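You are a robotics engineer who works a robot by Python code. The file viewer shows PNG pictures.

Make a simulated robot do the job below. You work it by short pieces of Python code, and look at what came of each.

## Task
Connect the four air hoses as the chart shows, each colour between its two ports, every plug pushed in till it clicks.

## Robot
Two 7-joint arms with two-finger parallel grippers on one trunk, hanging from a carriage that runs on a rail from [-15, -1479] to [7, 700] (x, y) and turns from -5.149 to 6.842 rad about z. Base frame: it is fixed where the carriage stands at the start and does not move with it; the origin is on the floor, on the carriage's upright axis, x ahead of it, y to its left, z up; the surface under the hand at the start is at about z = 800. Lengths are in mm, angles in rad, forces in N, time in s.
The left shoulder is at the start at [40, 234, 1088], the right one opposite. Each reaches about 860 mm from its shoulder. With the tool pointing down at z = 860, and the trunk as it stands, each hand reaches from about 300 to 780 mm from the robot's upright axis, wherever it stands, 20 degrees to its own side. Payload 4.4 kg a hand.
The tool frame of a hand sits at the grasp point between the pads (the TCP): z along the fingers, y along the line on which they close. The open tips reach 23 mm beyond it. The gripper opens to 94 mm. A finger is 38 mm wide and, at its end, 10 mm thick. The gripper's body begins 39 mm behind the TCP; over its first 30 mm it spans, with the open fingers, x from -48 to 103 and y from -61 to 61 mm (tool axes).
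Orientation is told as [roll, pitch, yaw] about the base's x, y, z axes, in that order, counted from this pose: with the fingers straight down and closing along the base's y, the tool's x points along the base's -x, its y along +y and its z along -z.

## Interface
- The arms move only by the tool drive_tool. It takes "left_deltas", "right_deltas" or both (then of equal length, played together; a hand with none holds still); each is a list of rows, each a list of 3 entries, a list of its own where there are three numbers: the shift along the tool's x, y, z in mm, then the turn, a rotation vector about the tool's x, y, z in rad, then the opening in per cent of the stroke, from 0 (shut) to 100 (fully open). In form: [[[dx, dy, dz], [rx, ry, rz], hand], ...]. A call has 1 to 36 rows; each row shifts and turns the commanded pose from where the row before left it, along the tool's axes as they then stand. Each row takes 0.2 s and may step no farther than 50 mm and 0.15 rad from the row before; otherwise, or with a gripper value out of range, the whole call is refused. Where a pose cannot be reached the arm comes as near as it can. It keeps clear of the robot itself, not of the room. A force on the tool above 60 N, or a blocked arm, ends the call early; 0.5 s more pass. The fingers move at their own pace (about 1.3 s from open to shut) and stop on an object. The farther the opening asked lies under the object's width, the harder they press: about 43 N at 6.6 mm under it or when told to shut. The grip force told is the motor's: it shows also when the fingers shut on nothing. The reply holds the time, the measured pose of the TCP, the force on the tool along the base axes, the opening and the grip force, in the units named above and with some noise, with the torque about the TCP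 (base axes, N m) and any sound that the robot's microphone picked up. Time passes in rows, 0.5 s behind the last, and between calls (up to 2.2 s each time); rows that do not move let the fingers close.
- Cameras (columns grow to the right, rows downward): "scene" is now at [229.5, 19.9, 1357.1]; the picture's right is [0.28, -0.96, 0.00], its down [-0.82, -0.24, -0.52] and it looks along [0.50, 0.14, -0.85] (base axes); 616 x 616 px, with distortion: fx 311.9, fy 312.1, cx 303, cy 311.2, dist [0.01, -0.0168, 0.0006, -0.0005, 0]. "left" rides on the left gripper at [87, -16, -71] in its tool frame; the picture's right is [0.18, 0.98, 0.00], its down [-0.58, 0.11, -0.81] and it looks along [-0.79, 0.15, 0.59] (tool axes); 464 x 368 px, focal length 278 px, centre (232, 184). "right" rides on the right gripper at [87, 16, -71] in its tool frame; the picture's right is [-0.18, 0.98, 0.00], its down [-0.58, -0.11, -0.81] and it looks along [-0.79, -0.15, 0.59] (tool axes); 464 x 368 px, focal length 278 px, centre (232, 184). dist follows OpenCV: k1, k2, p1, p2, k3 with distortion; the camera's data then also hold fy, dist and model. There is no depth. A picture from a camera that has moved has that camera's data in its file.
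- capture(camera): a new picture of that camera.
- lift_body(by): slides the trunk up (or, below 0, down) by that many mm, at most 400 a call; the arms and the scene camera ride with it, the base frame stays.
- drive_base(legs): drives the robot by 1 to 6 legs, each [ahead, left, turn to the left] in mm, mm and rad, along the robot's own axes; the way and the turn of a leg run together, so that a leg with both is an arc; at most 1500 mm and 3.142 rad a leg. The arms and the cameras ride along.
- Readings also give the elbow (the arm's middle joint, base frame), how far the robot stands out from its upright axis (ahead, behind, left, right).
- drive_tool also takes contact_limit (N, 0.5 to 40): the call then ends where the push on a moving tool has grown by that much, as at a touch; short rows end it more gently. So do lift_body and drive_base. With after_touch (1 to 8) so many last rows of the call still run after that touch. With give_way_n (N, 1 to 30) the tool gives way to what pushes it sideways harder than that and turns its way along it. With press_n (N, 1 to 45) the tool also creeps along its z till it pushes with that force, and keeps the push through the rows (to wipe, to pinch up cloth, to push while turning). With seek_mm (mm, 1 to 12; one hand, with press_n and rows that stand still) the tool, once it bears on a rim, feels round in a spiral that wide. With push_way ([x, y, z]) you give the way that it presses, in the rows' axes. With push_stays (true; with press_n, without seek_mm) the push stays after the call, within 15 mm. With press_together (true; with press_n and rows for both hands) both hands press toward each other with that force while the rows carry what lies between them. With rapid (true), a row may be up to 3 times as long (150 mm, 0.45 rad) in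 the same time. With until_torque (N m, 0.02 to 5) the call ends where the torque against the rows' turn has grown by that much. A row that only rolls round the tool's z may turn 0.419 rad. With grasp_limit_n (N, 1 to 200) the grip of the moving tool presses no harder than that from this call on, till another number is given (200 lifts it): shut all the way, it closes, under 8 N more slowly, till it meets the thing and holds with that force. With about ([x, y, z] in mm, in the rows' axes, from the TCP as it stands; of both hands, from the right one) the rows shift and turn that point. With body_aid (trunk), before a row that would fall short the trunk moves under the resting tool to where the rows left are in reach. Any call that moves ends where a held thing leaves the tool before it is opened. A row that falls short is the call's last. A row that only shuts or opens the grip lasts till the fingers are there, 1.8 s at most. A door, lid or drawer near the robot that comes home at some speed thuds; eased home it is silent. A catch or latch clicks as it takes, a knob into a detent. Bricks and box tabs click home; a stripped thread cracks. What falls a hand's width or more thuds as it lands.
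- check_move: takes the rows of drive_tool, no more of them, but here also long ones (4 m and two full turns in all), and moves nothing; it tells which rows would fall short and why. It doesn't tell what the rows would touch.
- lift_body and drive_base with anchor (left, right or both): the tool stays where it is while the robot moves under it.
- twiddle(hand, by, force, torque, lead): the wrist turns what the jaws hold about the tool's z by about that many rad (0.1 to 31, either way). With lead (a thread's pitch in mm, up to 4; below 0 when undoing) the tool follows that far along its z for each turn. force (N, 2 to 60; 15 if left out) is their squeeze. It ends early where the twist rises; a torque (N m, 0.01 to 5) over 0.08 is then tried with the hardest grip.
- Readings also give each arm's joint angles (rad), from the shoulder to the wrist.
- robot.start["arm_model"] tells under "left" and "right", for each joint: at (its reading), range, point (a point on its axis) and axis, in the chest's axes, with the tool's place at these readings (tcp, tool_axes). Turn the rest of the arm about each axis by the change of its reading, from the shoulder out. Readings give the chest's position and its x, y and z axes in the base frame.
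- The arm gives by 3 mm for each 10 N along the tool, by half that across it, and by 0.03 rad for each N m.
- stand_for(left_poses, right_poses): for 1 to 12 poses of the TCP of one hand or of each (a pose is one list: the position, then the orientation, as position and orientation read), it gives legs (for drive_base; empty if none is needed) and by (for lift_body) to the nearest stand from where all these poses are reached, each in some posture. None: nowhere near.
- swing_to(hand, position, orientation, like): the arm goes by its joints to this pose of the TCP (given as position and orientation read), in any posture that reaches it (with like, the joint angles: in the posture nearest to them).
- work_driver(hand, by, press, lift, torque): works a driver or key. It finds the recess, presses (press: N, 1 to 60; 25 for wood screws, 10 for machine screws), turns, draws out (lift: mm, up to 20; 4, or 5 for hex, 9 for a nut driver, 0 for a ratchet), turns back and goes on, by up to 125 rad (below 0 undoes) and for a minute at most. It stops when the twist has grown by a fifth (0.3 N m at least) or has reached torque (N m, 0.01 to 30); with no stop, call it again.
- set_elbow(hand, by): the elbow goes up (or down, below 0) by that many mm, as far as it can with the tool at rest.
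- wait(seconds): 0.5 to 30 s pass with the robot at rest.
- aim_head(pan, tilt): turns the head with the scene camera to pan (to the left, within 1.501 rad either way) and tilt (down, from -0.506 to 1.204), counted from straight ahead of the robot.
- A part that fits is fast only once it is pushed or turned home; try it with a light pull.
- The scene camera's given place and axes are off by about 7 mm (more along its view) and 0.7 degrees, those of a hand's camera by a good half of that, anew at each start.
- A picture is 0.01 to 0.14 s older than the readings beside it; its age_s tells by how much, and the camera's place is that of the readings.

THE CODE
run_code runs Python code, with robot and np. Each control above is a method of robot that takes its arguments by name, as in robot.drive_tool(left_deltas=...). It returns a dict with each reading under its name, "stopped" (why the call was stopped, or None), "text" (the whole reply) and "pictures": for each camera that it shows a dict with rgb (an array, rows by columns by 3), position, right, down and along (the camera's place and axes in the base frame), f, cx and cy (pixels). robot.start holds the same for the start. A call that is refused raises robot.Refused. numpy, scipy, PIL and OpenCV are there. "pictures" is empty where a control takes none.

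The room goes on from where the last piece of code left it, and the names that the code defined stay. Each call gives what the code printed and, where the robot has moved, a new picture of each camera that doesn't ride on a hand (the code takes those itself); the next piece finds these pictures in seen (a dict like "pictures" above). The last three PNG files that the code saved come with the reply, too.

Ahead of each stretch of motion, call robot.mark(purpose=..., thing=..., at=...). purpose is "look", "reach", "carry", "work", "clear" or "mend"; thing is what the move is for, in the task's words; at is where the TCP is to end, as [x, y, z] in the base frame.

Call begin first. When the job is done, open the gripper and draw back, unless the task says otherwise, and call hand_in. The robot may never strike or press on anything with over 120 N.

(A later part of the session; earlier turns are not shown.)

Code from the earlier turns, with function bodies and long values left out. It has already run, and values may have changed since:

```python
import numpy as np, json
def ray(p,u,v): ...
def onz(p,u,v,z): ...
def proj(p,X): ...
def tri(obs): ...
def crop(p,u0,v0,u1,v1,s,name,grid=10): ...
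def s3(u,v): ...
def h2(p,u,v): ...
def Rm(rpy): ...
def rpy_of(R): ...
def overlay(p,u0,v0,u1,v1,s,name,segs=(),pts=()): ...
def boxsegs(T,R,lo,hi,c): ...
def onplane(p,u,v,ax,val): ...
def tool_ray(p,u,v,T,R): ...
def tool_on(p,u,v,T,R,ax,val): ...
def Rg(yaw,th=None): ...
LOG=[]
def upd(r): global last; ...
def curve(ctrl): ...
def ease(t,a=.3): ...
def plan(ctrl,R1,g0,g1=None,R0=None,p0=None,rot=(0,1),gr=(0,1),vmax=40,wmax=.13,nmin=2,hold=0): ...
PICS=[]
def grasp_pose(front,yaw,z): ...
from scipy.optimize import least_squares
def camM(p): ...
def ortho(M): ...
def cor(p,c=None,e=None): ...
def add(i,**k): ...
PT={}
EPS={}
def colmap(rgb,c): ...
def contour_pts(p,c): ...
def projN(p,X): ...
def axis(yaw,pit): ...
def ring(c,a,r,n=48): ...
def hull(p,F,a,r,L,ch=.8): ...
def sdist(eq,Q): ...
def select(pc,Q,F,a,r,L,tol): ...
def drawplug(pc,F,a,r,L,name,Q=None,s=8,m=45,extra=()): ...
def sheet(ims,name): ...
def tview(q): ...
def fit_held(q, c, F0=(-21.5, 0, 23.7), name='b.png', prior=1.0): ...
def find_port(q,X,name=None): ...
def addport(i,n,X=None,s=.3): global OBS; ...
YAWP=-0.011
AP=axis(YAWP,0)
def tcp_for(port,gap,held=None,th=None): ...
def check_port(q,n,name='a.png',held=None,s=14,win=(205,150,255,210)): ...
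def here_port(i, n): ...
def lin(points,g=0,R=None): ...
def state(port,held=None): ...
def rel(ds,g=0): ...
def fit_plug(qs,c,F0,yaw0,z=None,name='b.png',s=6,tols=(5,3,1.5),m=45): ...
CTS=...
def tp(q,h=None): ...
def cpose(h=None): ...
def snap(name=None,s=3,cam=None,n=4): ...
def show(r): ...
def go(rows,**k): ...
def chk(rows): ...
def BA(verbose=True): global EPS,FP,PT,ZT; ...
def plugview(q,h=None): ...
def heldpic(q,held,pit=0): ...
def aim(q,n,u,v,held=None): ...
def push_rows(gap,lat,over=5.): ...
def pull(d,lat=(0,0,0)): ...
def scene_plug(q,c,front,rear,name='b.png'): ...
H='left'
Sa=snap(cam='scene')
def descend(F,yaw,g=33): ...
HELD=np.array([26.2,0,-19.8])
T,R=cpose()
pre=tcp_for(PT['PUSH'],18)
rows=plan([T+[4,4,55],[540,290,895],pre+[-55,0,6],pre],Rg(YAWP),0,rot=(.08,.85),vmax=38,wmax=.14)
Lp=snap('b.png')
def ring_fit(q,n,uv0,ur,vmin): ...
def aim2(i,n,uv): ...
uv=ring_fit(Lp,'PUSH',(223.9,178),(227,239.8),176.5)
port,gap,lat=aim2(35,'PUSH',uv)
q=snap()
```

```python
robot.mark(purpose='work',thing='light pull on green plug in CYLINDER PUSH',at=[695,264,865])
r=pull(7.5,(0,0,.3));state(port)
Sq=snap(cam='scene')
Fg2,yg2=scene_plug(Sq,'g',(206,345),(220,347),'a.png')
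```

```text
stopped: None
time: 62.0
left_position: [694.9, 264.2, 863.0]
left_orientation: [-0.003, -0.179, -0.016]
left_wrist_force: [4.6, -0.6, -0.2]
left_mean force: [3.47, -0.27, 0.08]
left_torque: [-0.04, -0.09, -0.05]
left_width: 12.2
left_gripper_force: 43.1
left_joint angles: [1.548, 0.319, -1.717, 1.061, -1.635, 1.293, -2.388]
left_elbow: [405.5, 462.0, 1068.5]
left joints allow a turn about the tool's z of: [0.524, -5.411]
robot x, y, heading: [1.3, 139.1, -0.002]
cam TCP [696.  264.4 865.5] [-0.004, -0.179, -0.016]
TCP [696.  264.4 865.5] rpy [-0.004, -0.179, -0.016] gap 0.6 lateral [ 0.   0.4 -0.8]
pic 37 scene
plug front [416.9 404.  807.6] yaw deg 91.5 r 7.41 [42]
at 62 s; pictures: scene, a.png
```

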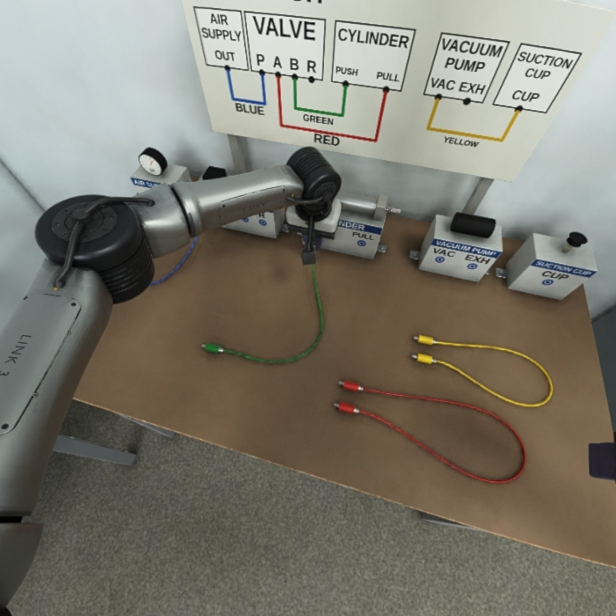

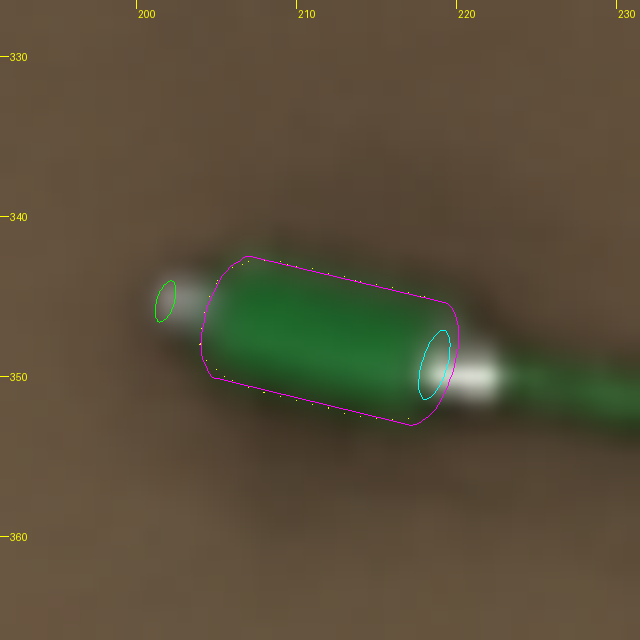

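```python
def release_to(F,yaw,thing,via=None,rot=(.25,.97)):
    T,R=cpose();pg,Rr=grasp_pose(F,yaw,827.4);hov=pg+[0,0,55]
    up=T+[-14,0,44]
    ctrl=[T+[-5,0,45],T+[-40,0,75]]+([] if via is None else [via])+[hov+[20,0,40],hov]
    rows=plan(ctrl,Rr,33,33,rot=rot,vmax=44,wmax=.145)
    o=[[[0,0,0],[0,0,0],33]]
    c=robot.check_move(**{H+'_deltas':rows})['text'];print(len(rows),c)
    assert c.startswith('every row')
    robot.mark(purpose='clear',thing='seated plug',at=T.tolist())
    r=upd(robot.drive_tool(**{H+'_deltas':o}));print(r['stopped'],r[H+'_width'])
    robot.mark(purpose='reach',thing=thing,at=pg.tolist())
    r=go(rows);print('hover',hov)
    return snap('a.png')
Lh=release_to(Fg2,yg2,'green hose, second plug')
Fg2,yg2=fit_plug([Lh],'g',Fg2,yg2,s=9)
```

```text
21 every row is in reach
None 31.0
stopped: None
time: 67.8
left_position: [414.5, 378.8, 883.6]
left_orientation: [0.003, -0.176, 1.593]
left_wrist_force: [0.3, -0.2, 0.2]
left_torque: [0.02, 0.01, -0.02]
left_width: 31.0
left_gripper_force: 0.1
left_joint angles: [1.676, 0.908, -1.82, 2.197, -1.66, 1.566, -0.255]
left_elbow: [296.3, 650.5, 1099.6]
left joints allow a turn about the tool's z of: [2.618, -3.142]
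robot x, y, heading: [1.3, 139.1, -0.002]
cam TCP [414.4 379.5 883.6] [0.004, -0.173, 1.594]
hover [417.6 378.3 882.4]
pic 38 left
plug front [416.9 404.9 807.6] yaw deg 92.0 r 7.11 [145]
at 68 s; pictures: scene, a.png, b.png
```

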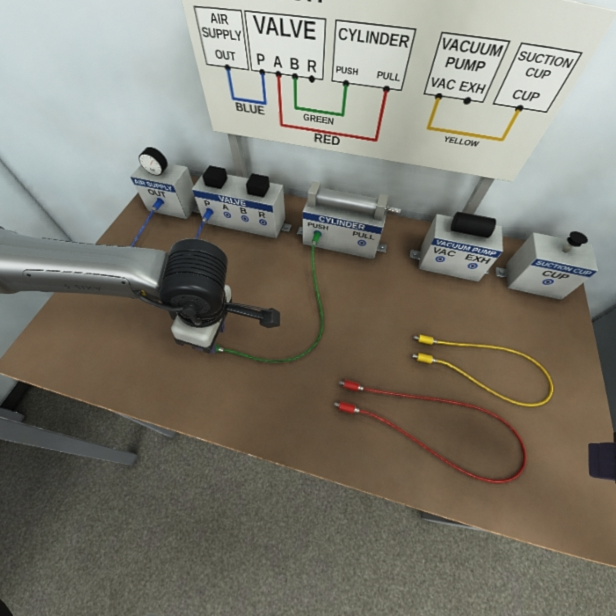

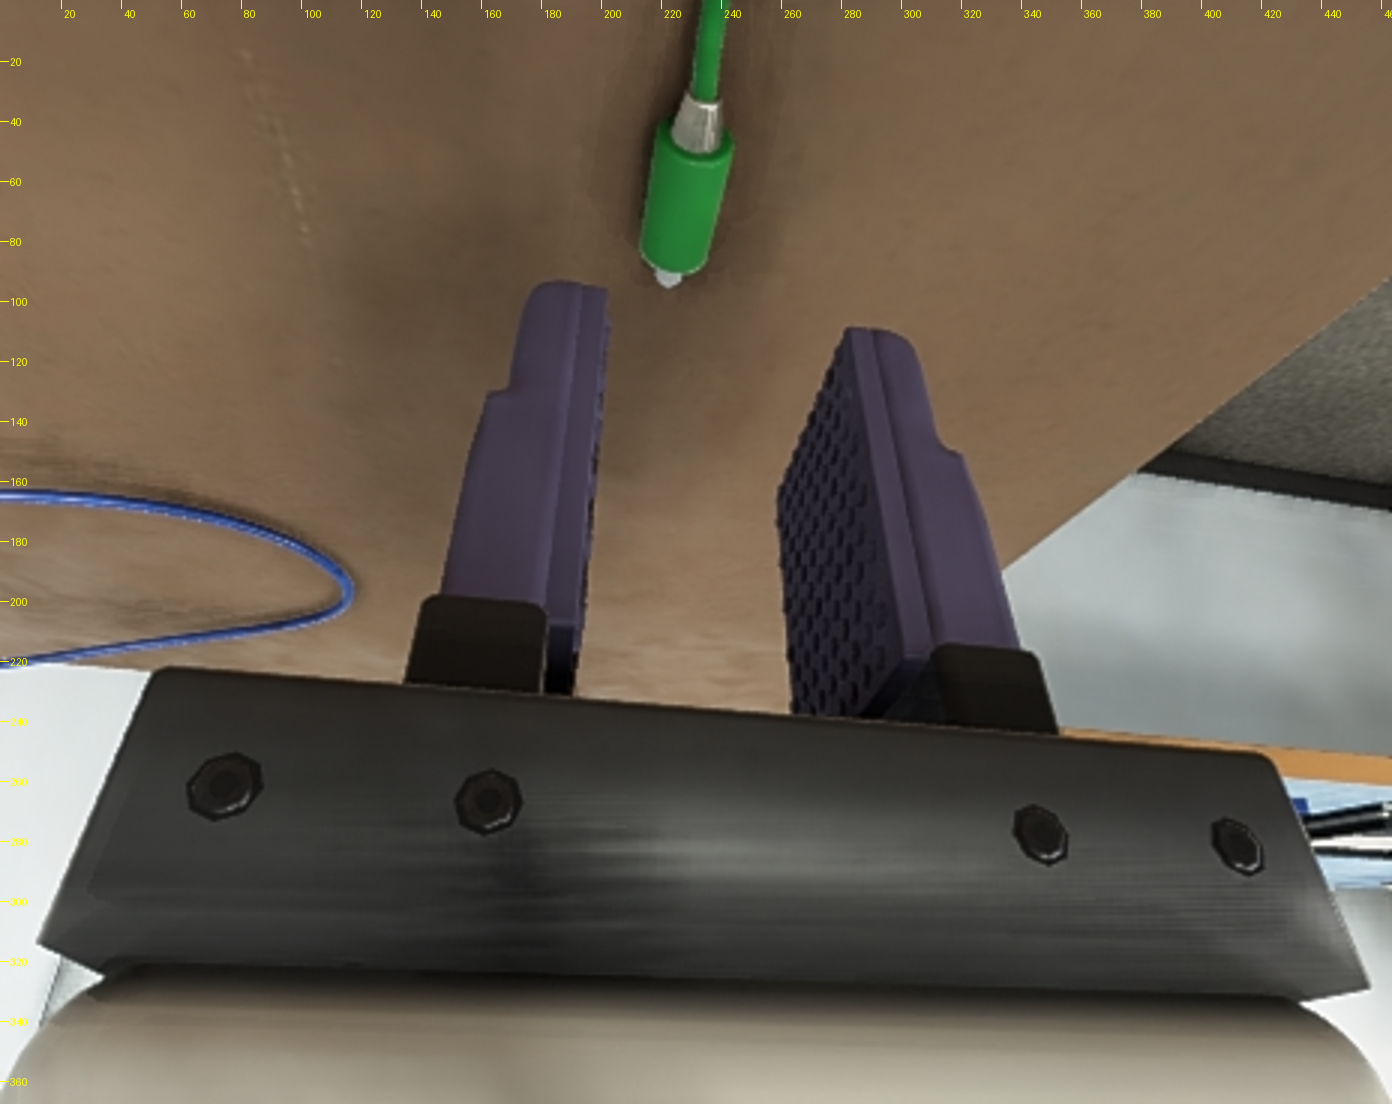

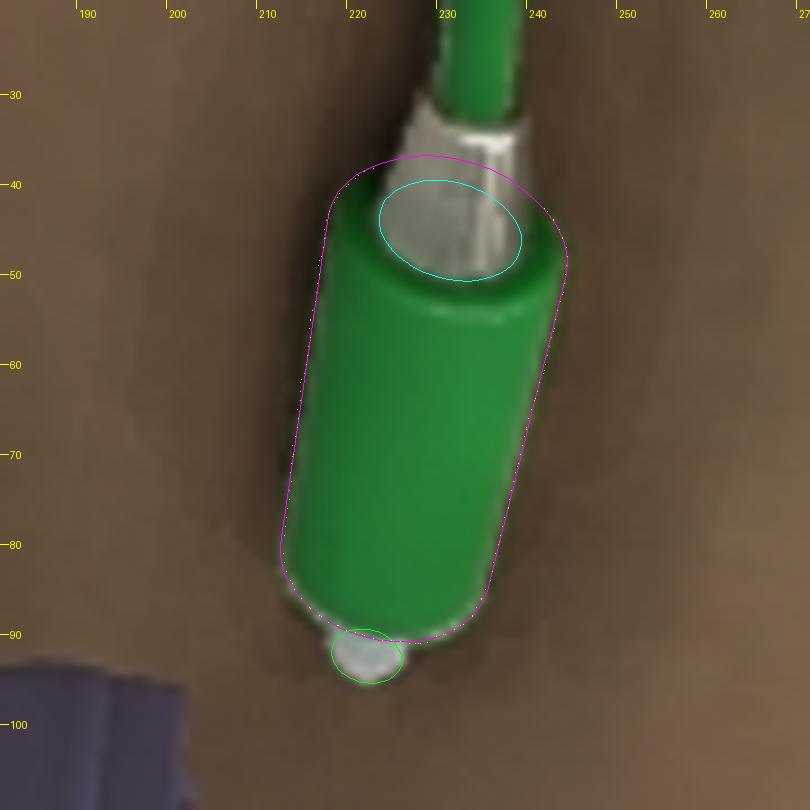

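```python
q,hd=descend(Fg2,yg2)
```

```text
stopped: None
time: 69.8
left_position: [418.1, 376.5, 826.4]
left_orientation: [0.003, -0.175, 1.61]
left_wrist_force: [0.6, -0.2, -0.3]
left_torque: [-0.02, 0.01, 0.0]
left_width: 12.6
left_gripper_force: 43.0
left_joint angles: [1.552, 0.876, -1.871, 2.142, -1.792, 1.484, -0.23]
left_elbow: [305.0, 640.5, 1074.3]
left joints allow a turn about the tool's z of: [2.793, -3.316]
robot x, y, heading: [1.3, 139.1, -0.002]
cam TCP [419.2 377.2 826. ] [0.005, -0.176, 1.612]
aim [417.7 379.2 827.3]
held by geometry [ 28.    0.5 -18.6]
pic 39 left
at 70 s; pictures: scene, b.png
```

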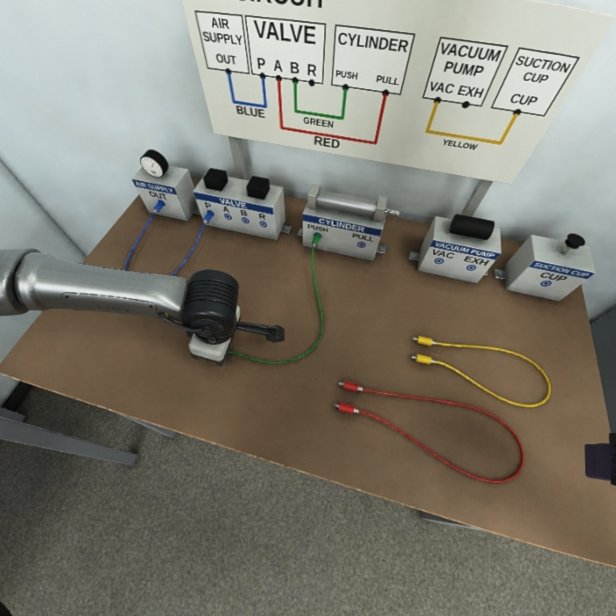

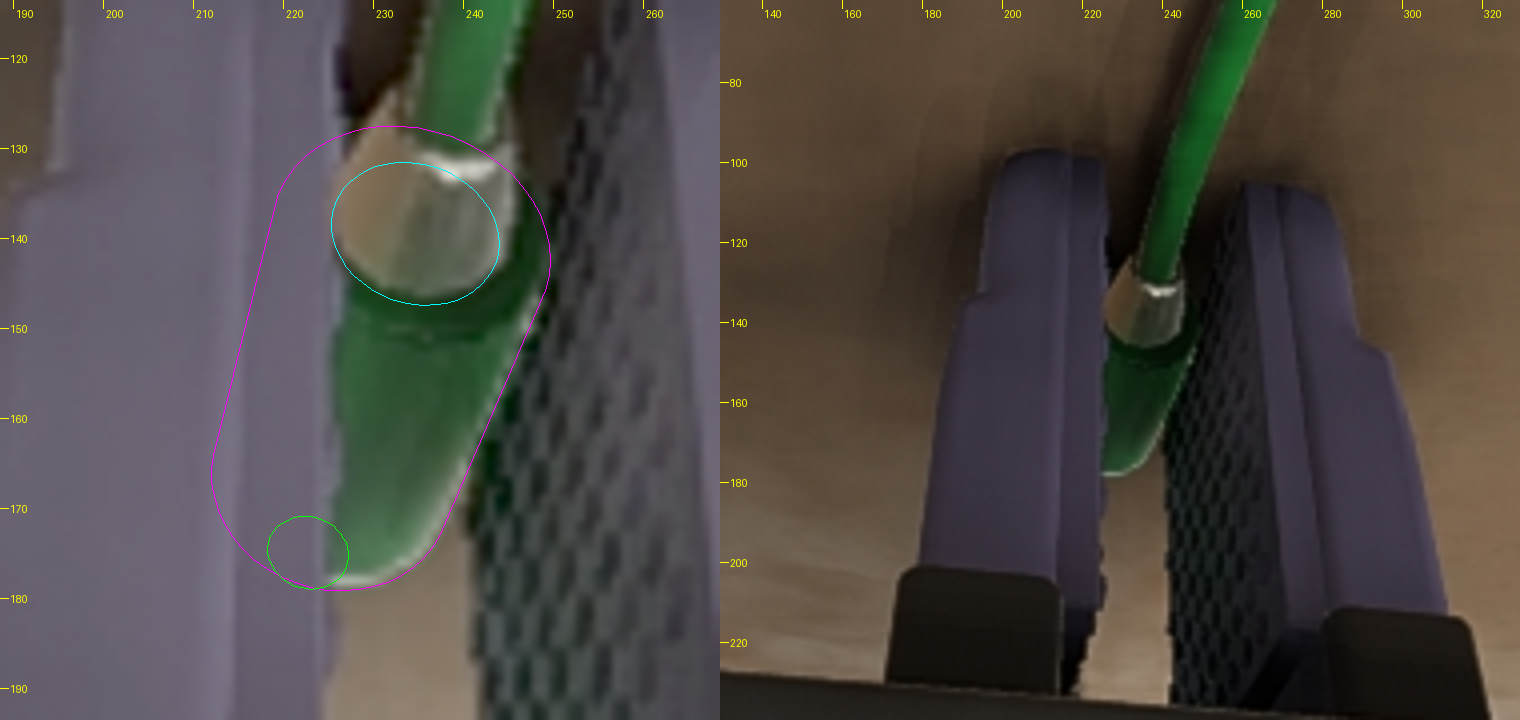

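```python
HELD=np.array([27.6,0,-18.8])
def carry(n,via,thing,rot=(.08,.85)):
    T,R=cpose();pre=tcp_for(PT[n],18)
    rows=plan([T+[2,2,55]]+list(via)+[pre+[-55,0,6],pre],Rg(YAWP),0,rot=rot,vmax=38,wmax=.145)
    c=robot.check_move(**{H+'_deltas':rows})['text'];print(len(rows),c)
    assert c.startswith('every row')
    robot.mark(purpose='carry',thing=thing,at=tcp_for(PT[n],0).tolist())
    r=go(rows);print(pre)
    q=snap('b.png');check_port(q,n);return q
Lp=carry('B',[[520,425,895]],'green hose, second plug, to VALVE B')
```

```text
20 every row is in reach
stopped: None
time: 74.1
left_position: [678.3, 436.1, 867.6]
left_orientation: [0.002, -0.181, -0.012]
left_wrist_force: [-0.2, -0.1, 0.5]
left_torque: [-0.01, -0.01, 0.0]
left_width: 12.6
left_gripper_force: 42.8
left_joint angles: [1.58, 0.651, -1.782, 1.201, -1.587, 1.229, -2.583]
left_elbow: [360.2, 572.3, 1085.6]
left joints allow a turn about the tool's z of: [0.349, -5.585]
robot x, y, heading: [1.3, 139.1, -0.002]
cam TCP [679.5 436.9 867.4] [0.001, -0.182, -0.013]
[678.6 437.4 863.8]
pic 40 left
gap 17.0 port minus axis [ 0.   0.6 -4. ]
at 74 s; pictures: scene, b.png, a.png
```

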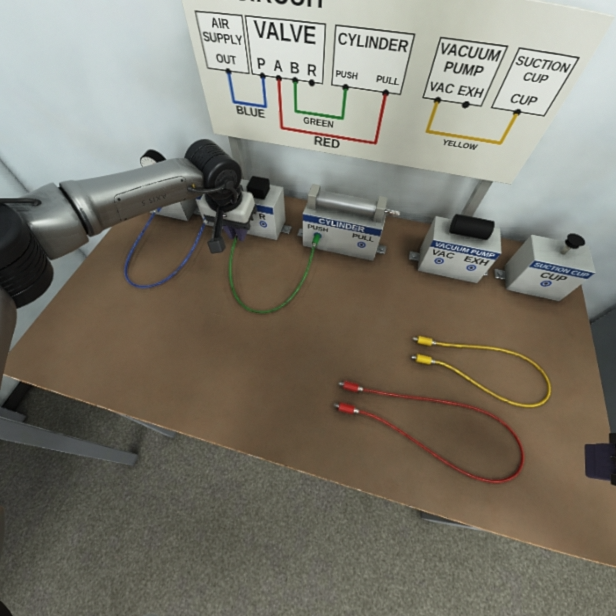

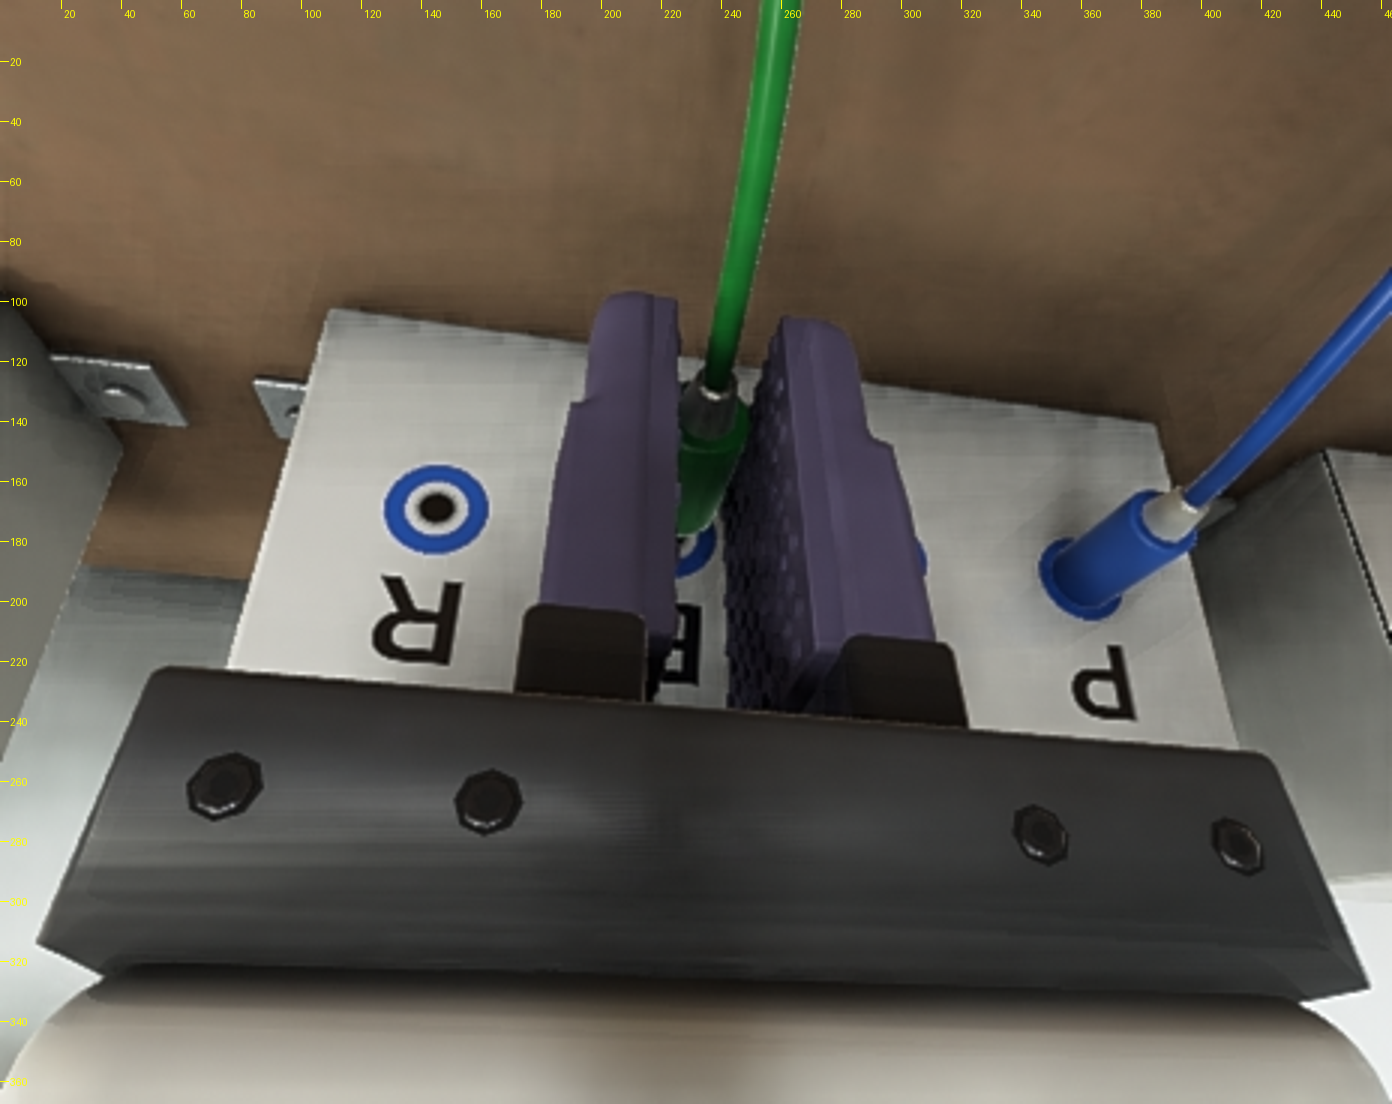

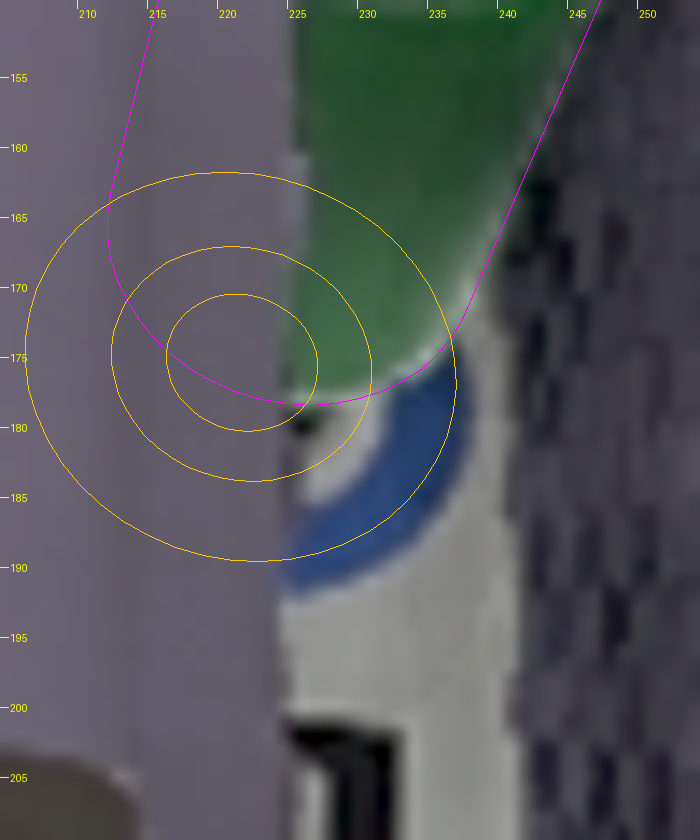

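```python
uv=ring_fit(Lp,'B',(222.5,177.7),(226,239.5),179)
add(40,B=(*uv,.4),vbr=(109.7,102.3),vbl=(385,140.7),abr=(441.5,148.7,1));addport(40,'R')
BA(False)
port,gap,lat=aim2(40,'B',uv);aim(Lp,'B',*uv)
print([ (x['time'],x['chest position']) for x in LOG[-6:]])
```

```text
ring at [222.68, 177.88] 41 mad 0.09
40 R [145.02, 169.08] pred [144.4 166.8] axes [29.  34.2] [28.2 33.5]
cost 40.0 456 {'left': array([-1. , -2. ,  0.7, -4.6,  3.7,  1.7]), 'right': array([-4.3,  1.6,  0.7, -1.4,  8. ,  1.4]), 'scene': array([-2.5,  3.1, -3.6, -8. ,  3.5,  5.8])} k [  1.1  18.4  22.9 800.9 845.1]
A [724.6 481.1 845.2] [0.5 0.3 0.6]
B [724.3 437.1 845.1] [0.4 0.3 0.5]
CUP [ 718.2 -216.2  845. ] [1.  0.8 0.6]
EXH [719.3 -68.9 845.1] [0.7 0.6 0.6]
OUT [726.5 654.  844.9] [0.9 0.5 0.6]
P [724.9 525.  845.1] [0.6 0.3 0.6]
PULL [721.8 163.9 845.1] [0.6 0.4 0.6]
PUSH [723.  264.2 845.1] [0.6 0.4 0.6]
R [724.  393.1 845. ] [0.4 0.3 0.5]
VAC [720.1  -3.1 845. ] [0.7 0.6 0.6]
port [724.3 437.2 845.2] TCP [679.1 436.6 866.5] gap 17.5 lateral [ 0.   1.2 -2.6]
port [724.3 437.5 846.5] gap 17.1 lateral [ 0.   1.2 -2.4]
[(60.9, [-0.9, 140.2, 1082.8]), (62.0, [3.8, 138.9, 1081.9]), (63.3, [2.5, 139.1, 1081.8]), (67.8, [2.5, 139.1, 1081.5]), (69.8, [1.7, 139.0, 1089.2]), (74.1, [1.7, 139.1, 1089.2])]
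at 74 s; pictures: none, as the robot has not moved
```

```python
robot.mark(purpose='work',thing='push green plug into VALVE B',at=tcp_for(port,0).tolist())
r=go(push_rows(gap,np.array([0,1.1,-2.3])),contact_limit=28);state(port)
q=snap();check_port(q,'B',win=(200,110,260,210),s=9)
```

```text
stopped: None
time: 76.9
left_position: [697.2, 435.7, 863.2]
left_orientation: [0.0, -0.172, -0.014]
left_wrist_force: [-10.9, -0.4, 4.8]
left_torque: [-0.03, 0.08, 0.0]
left_width: 12.6
left_gripper_force: 43.6
left_joint angles: [1.562, 0.588, -1.766, 1.065, -1.562, 1.237, -2.663]
left_elbow: [370.4, 555.6, 1080.7]
left joints allow a turn about the tool's z of: [0.175, -5.585]
robot x, y, heading: [1.3, 139.2, -0.001]
heard: snap
cam TCP [697.4 437.9 864.4] [0.002, -0.175, -0.013]
TCP [697.4 437.9 864.4] rpy [0.002, -0.175, -0.013] gap -0.6 lateral [-0.  -0.4 -0.3]
pic 41 left
gap -0.6 port minus axis [-0.  -0.5 -0.5]
at 77 s; pictures: scene, a.png
```

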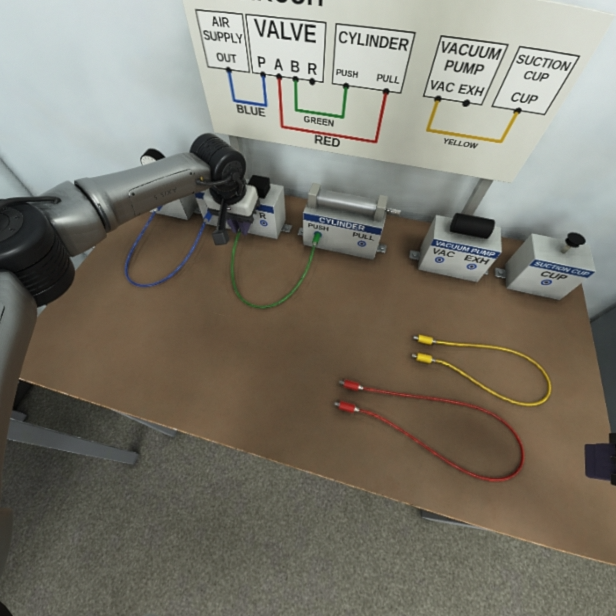

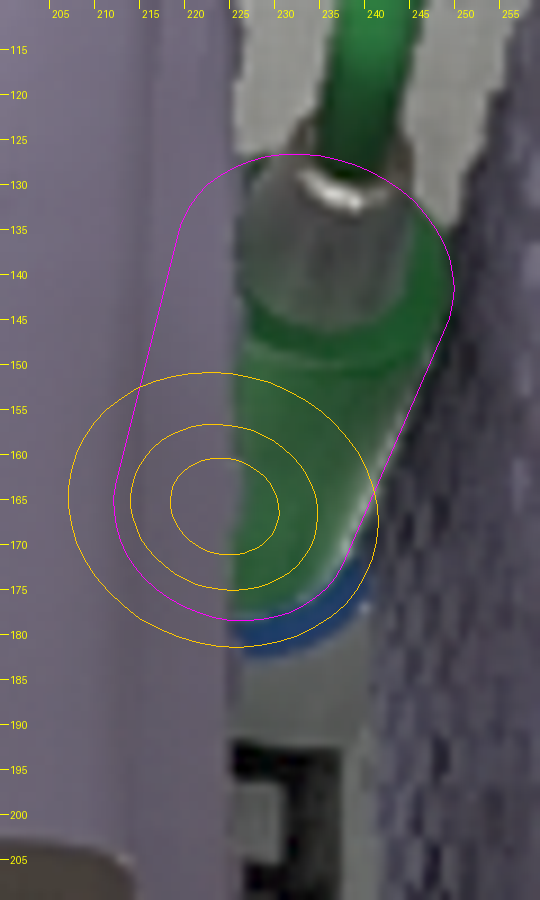

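```python
robot.mark(purpose='work',thing='light pull on green plug in VALVE B',at=[696,437,864])
r=pull(7.5,(0,0,.2));state(port)
Fr1,yr1=scene_plug(Sa,'r',(342,383),(358,387),'a.png')
Fr2,yr2=scene_plug(Sa,'r',(338.5,405),(354.5,409),'b.png')
```

```text
stopped: None
time: 77.9
left_position: [696.8, 435.7, 862.8]
left_orientation: [0.001, -0.187, -0.012]
left_wrist_force: [8.0, -0.6, -3.2]
left_mean force: [7.17, -0.12, -2.46]
left_torque: [0.0, -0.04, -0.02]
left_width: 12.6
left_gripper_force: 42.6
left_joint angles: [1.562, 0.606, -1.77, 1.1, -1.574, 1.223, -2.641]
left_elbow: [369.7, 558.0, 1079.6]
left joints allow a turn about the tool's z of: [0.349, -5.585]
robot x, y, heading: [1.3, 139.1, -0.002]
cam TCP [697.  436.7 864.1] [0.002, -0.186, -0.012]
TCP [697.  436.7 864.1] rpy [0.002, -0.186, -0.012] gap -0.5 lateral [ 0.   0.8 -0.3]
plug front [415.1 136.1 807.9] yaw deg 90.2 r 7.42 [44]
plug front [375.5 136.4 807.9] yaw deg 90.4 r 7.52 [48]
at 78 s; pictures: scene, a.png, b.png
```

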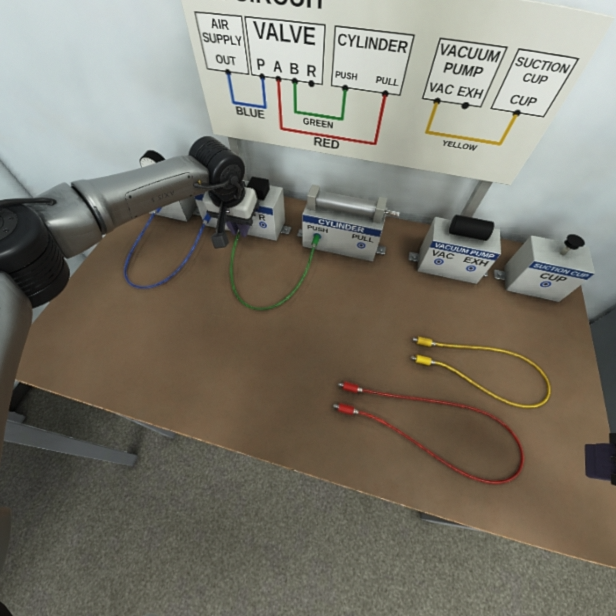

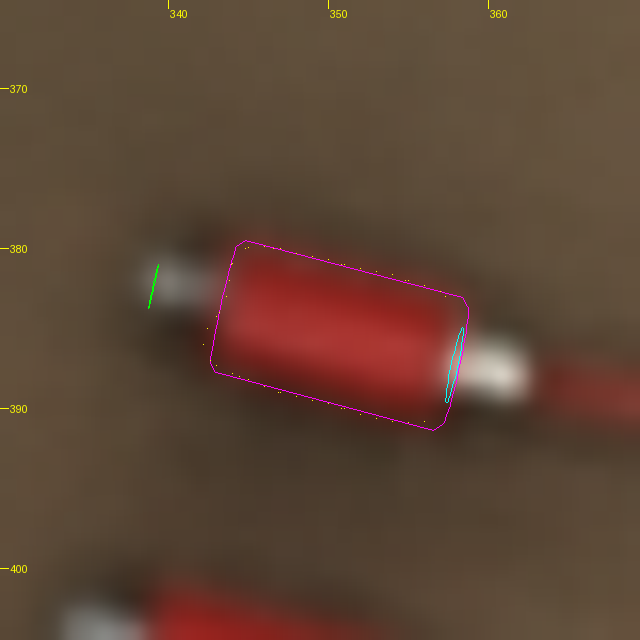

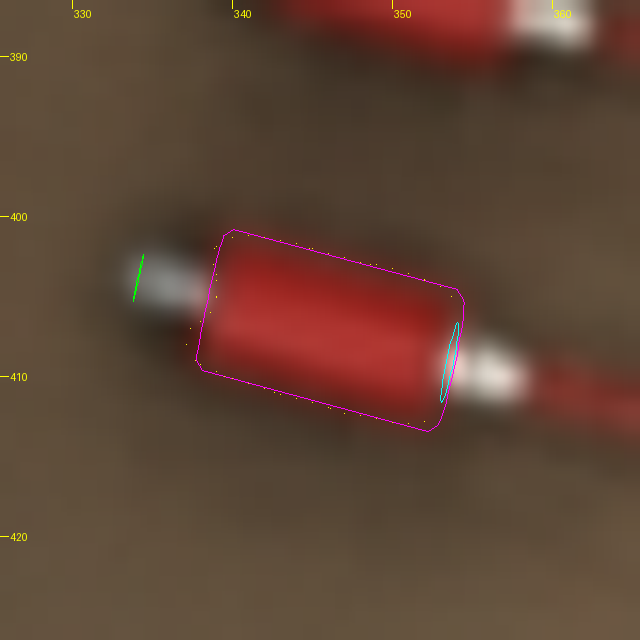

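```python
Lh=release_to(Fr1,yr1,'red hose, first plug',rot=(.2,.97))
Fr1,yr1=fit_plug([Lh],'r',Fr1,yr1,s=9)
```

```text
19 every row is in reach
None 31.3
stopped: None
time: 83.6
left_position: [409.7, 112.9, 884.2]
left_orientation: [0.008, -0.178, 1.568]
left_wrist_force: [-0.2, 0.5, -0.2]
left_torque: [0.01, 0.01, 0.05]
left_width: 31.3
left_gripper_force: 0.1
left_joint angles: [1.646, 0.164, -1.784, 1.854, -1.527, 1.534, 0.108]
left_elbow: [413.7, 404.9, 1112.0]
left joints allow a turn about the tool's z of: [2.967, -3.316]
robot x, y, heading: [1.3, 139.1, -0.002]
cam TCP [409.8 113.1 885.1] [0.009, -0.181, 1.567]
hover [415.2 110.4 882.4]
pic 42 left
plug front [415.2 136.3 807.9] yaw deg 91.0 r 7.10 [161]
at 84 s; pictures: scene, a.png, b.png
```

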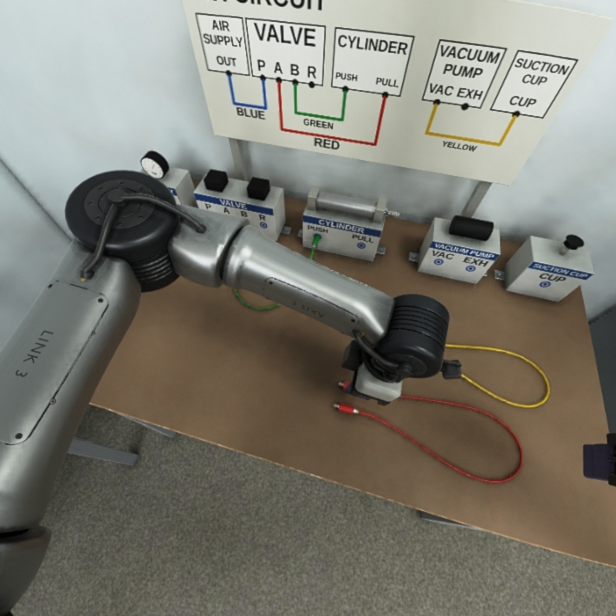

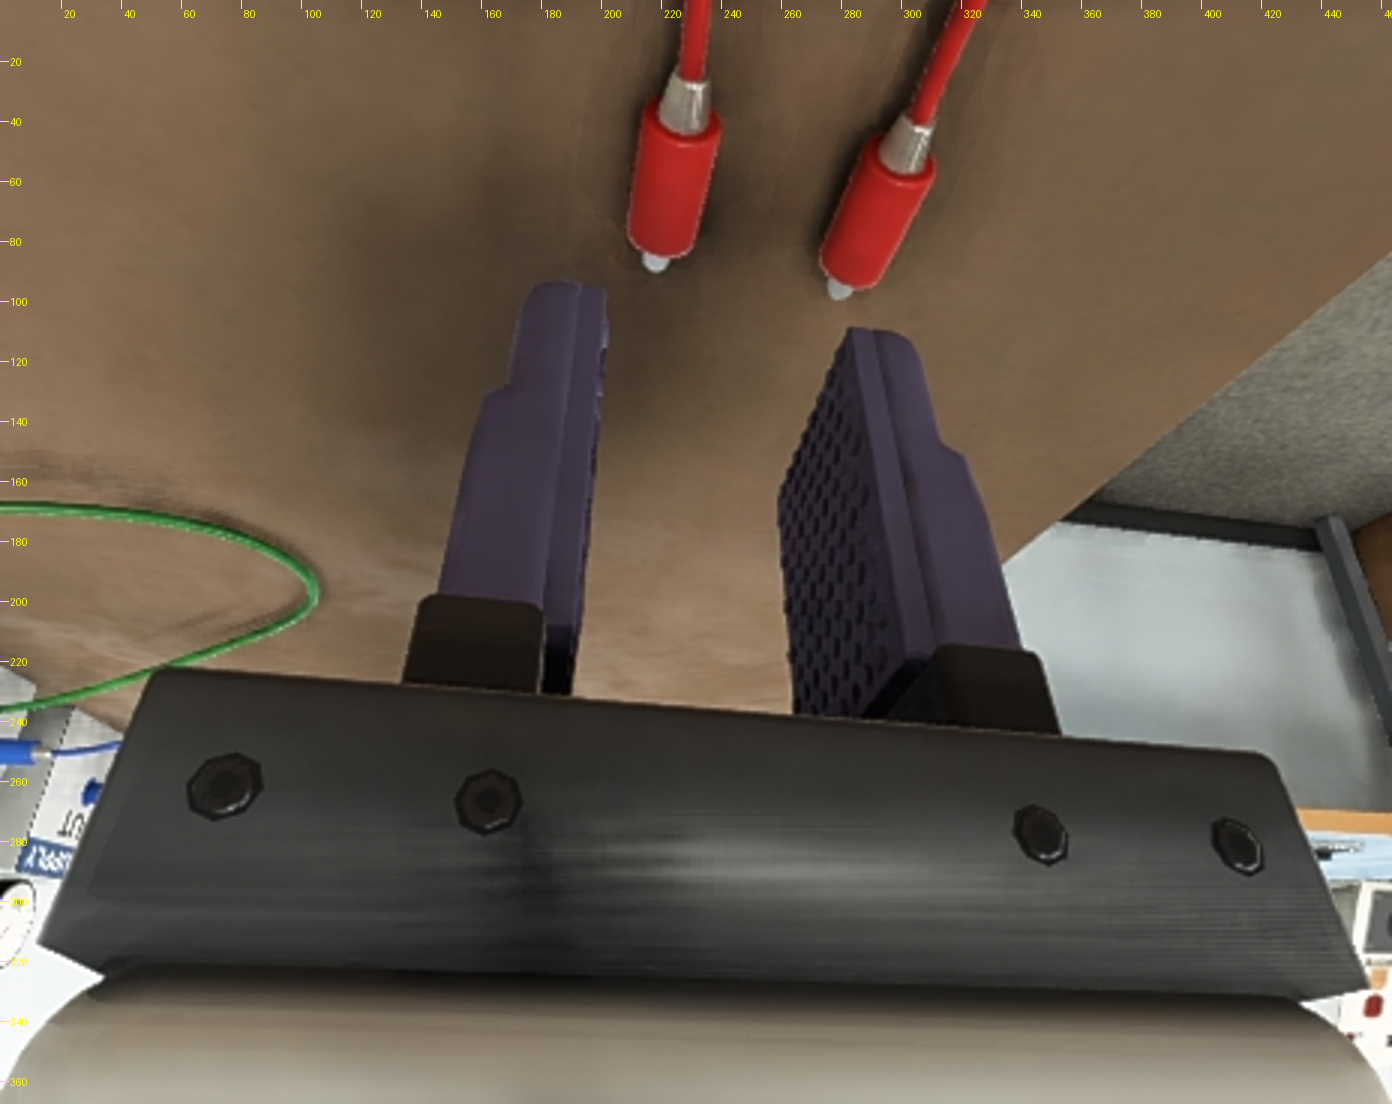

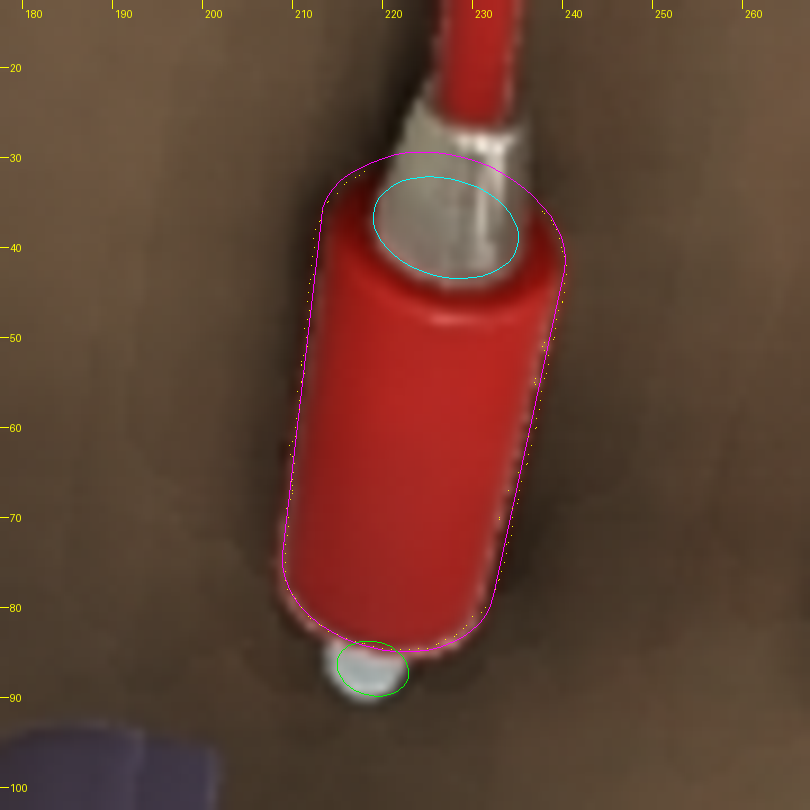

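```python
q,hd=descend(Fr1+[0,.3,0],yr1)
```

```text
stopped: None
time: 85.9
left_position: [415.7, 109.4, 826.5]
left_orientation: [-0.001, -0.167, 1.593]
left_wrist_force: [0.0, 0.7, -0.2]
left_torque: [0.02, 0.02, 0.01]
left_width: 12.0
left_gripper_force: 42.7
left_joint angles: [1.555, 0.147, -1.85, 1.805, -1.634, 1.464, 0.12]
left_elbow: [415.1, 397.1, 1078.2]
left joints allow a turn about the tool's z of: [2.967, -2.793]
robot x, y, heading: [1.3, 139.1, -0.002]
cam TCP [415.4 109.8 828.5] [0.0, -0.167, 1.595]
aim [415.6 110.9 827.3]
held by geometry [ 27.1  -0.3 -19.4]
pic 43 left
at 86 s; pictures: scene, b.png
```

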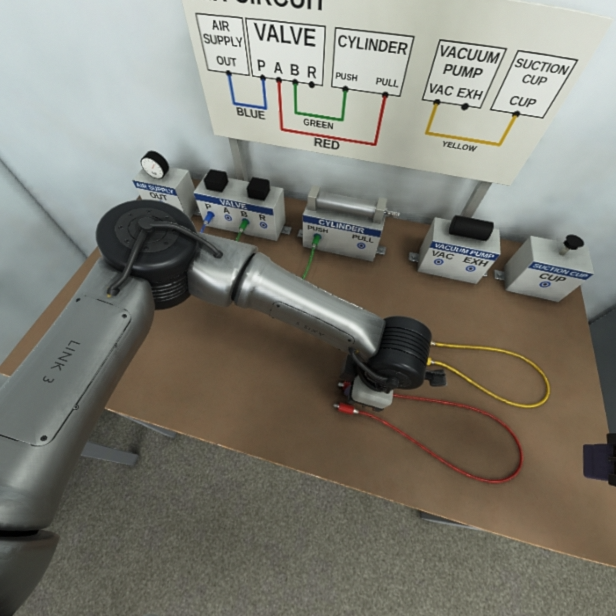

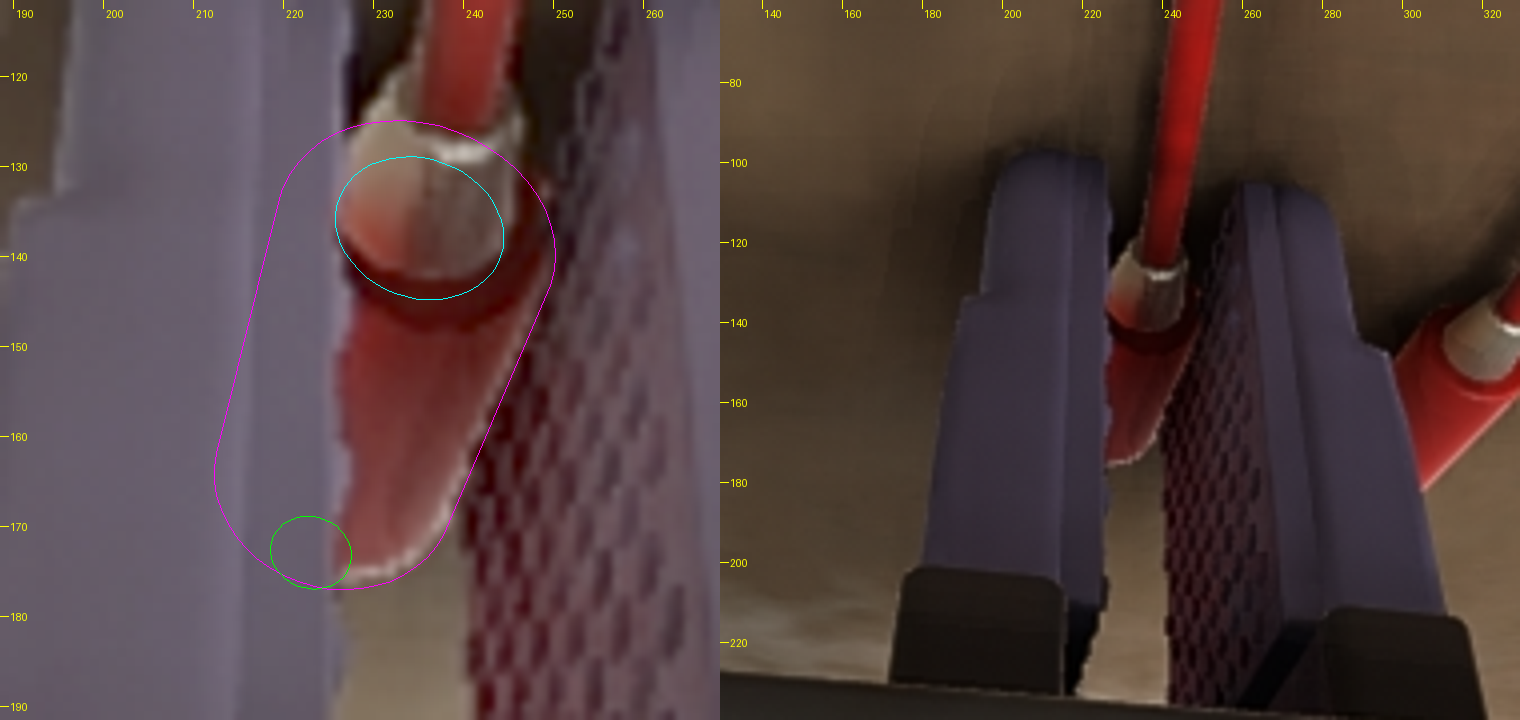

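```python
HELD=np.array([25.9,0,-19.8])
Lp=carry('PULL',[[445,185,888],[545,185,888]],'red hose, first plug, to CYLINDER PULL',rot=(.08,.8))
```

```text
21 every row is in reach
stopped: None
time: 90.5
left_position: [678.7, 163.2, 863.3]
left_orientation: [0.006, -0.175, -0.012]
left_wrist_force: [0.3, 0.0, -0.1]
left_torque: [0.0, 0.0, -0.03]
left_width: 12.0
left_gripper_force: 42.6
left_joint angles: [1.557, 0.117, -1.772, 0.981, -1.609, 1.285, -2.264]
left_elbow: [416.8, 385.4, 1078.0]
left joints allow a turn about the tool's z of: [0.698, -5.236]
robot x, y, heading: [1.3, 139.1, -0.002]
cam TCP [679.3 163.7 864.2] [0.004, -0.174, -0.014]
[677.9 164.4 864.9]
pic 44 left
gap 16.5 port minus axis [0.  0.6 0.7]
at 90 s; pictures: scene, b.png, a.png
```

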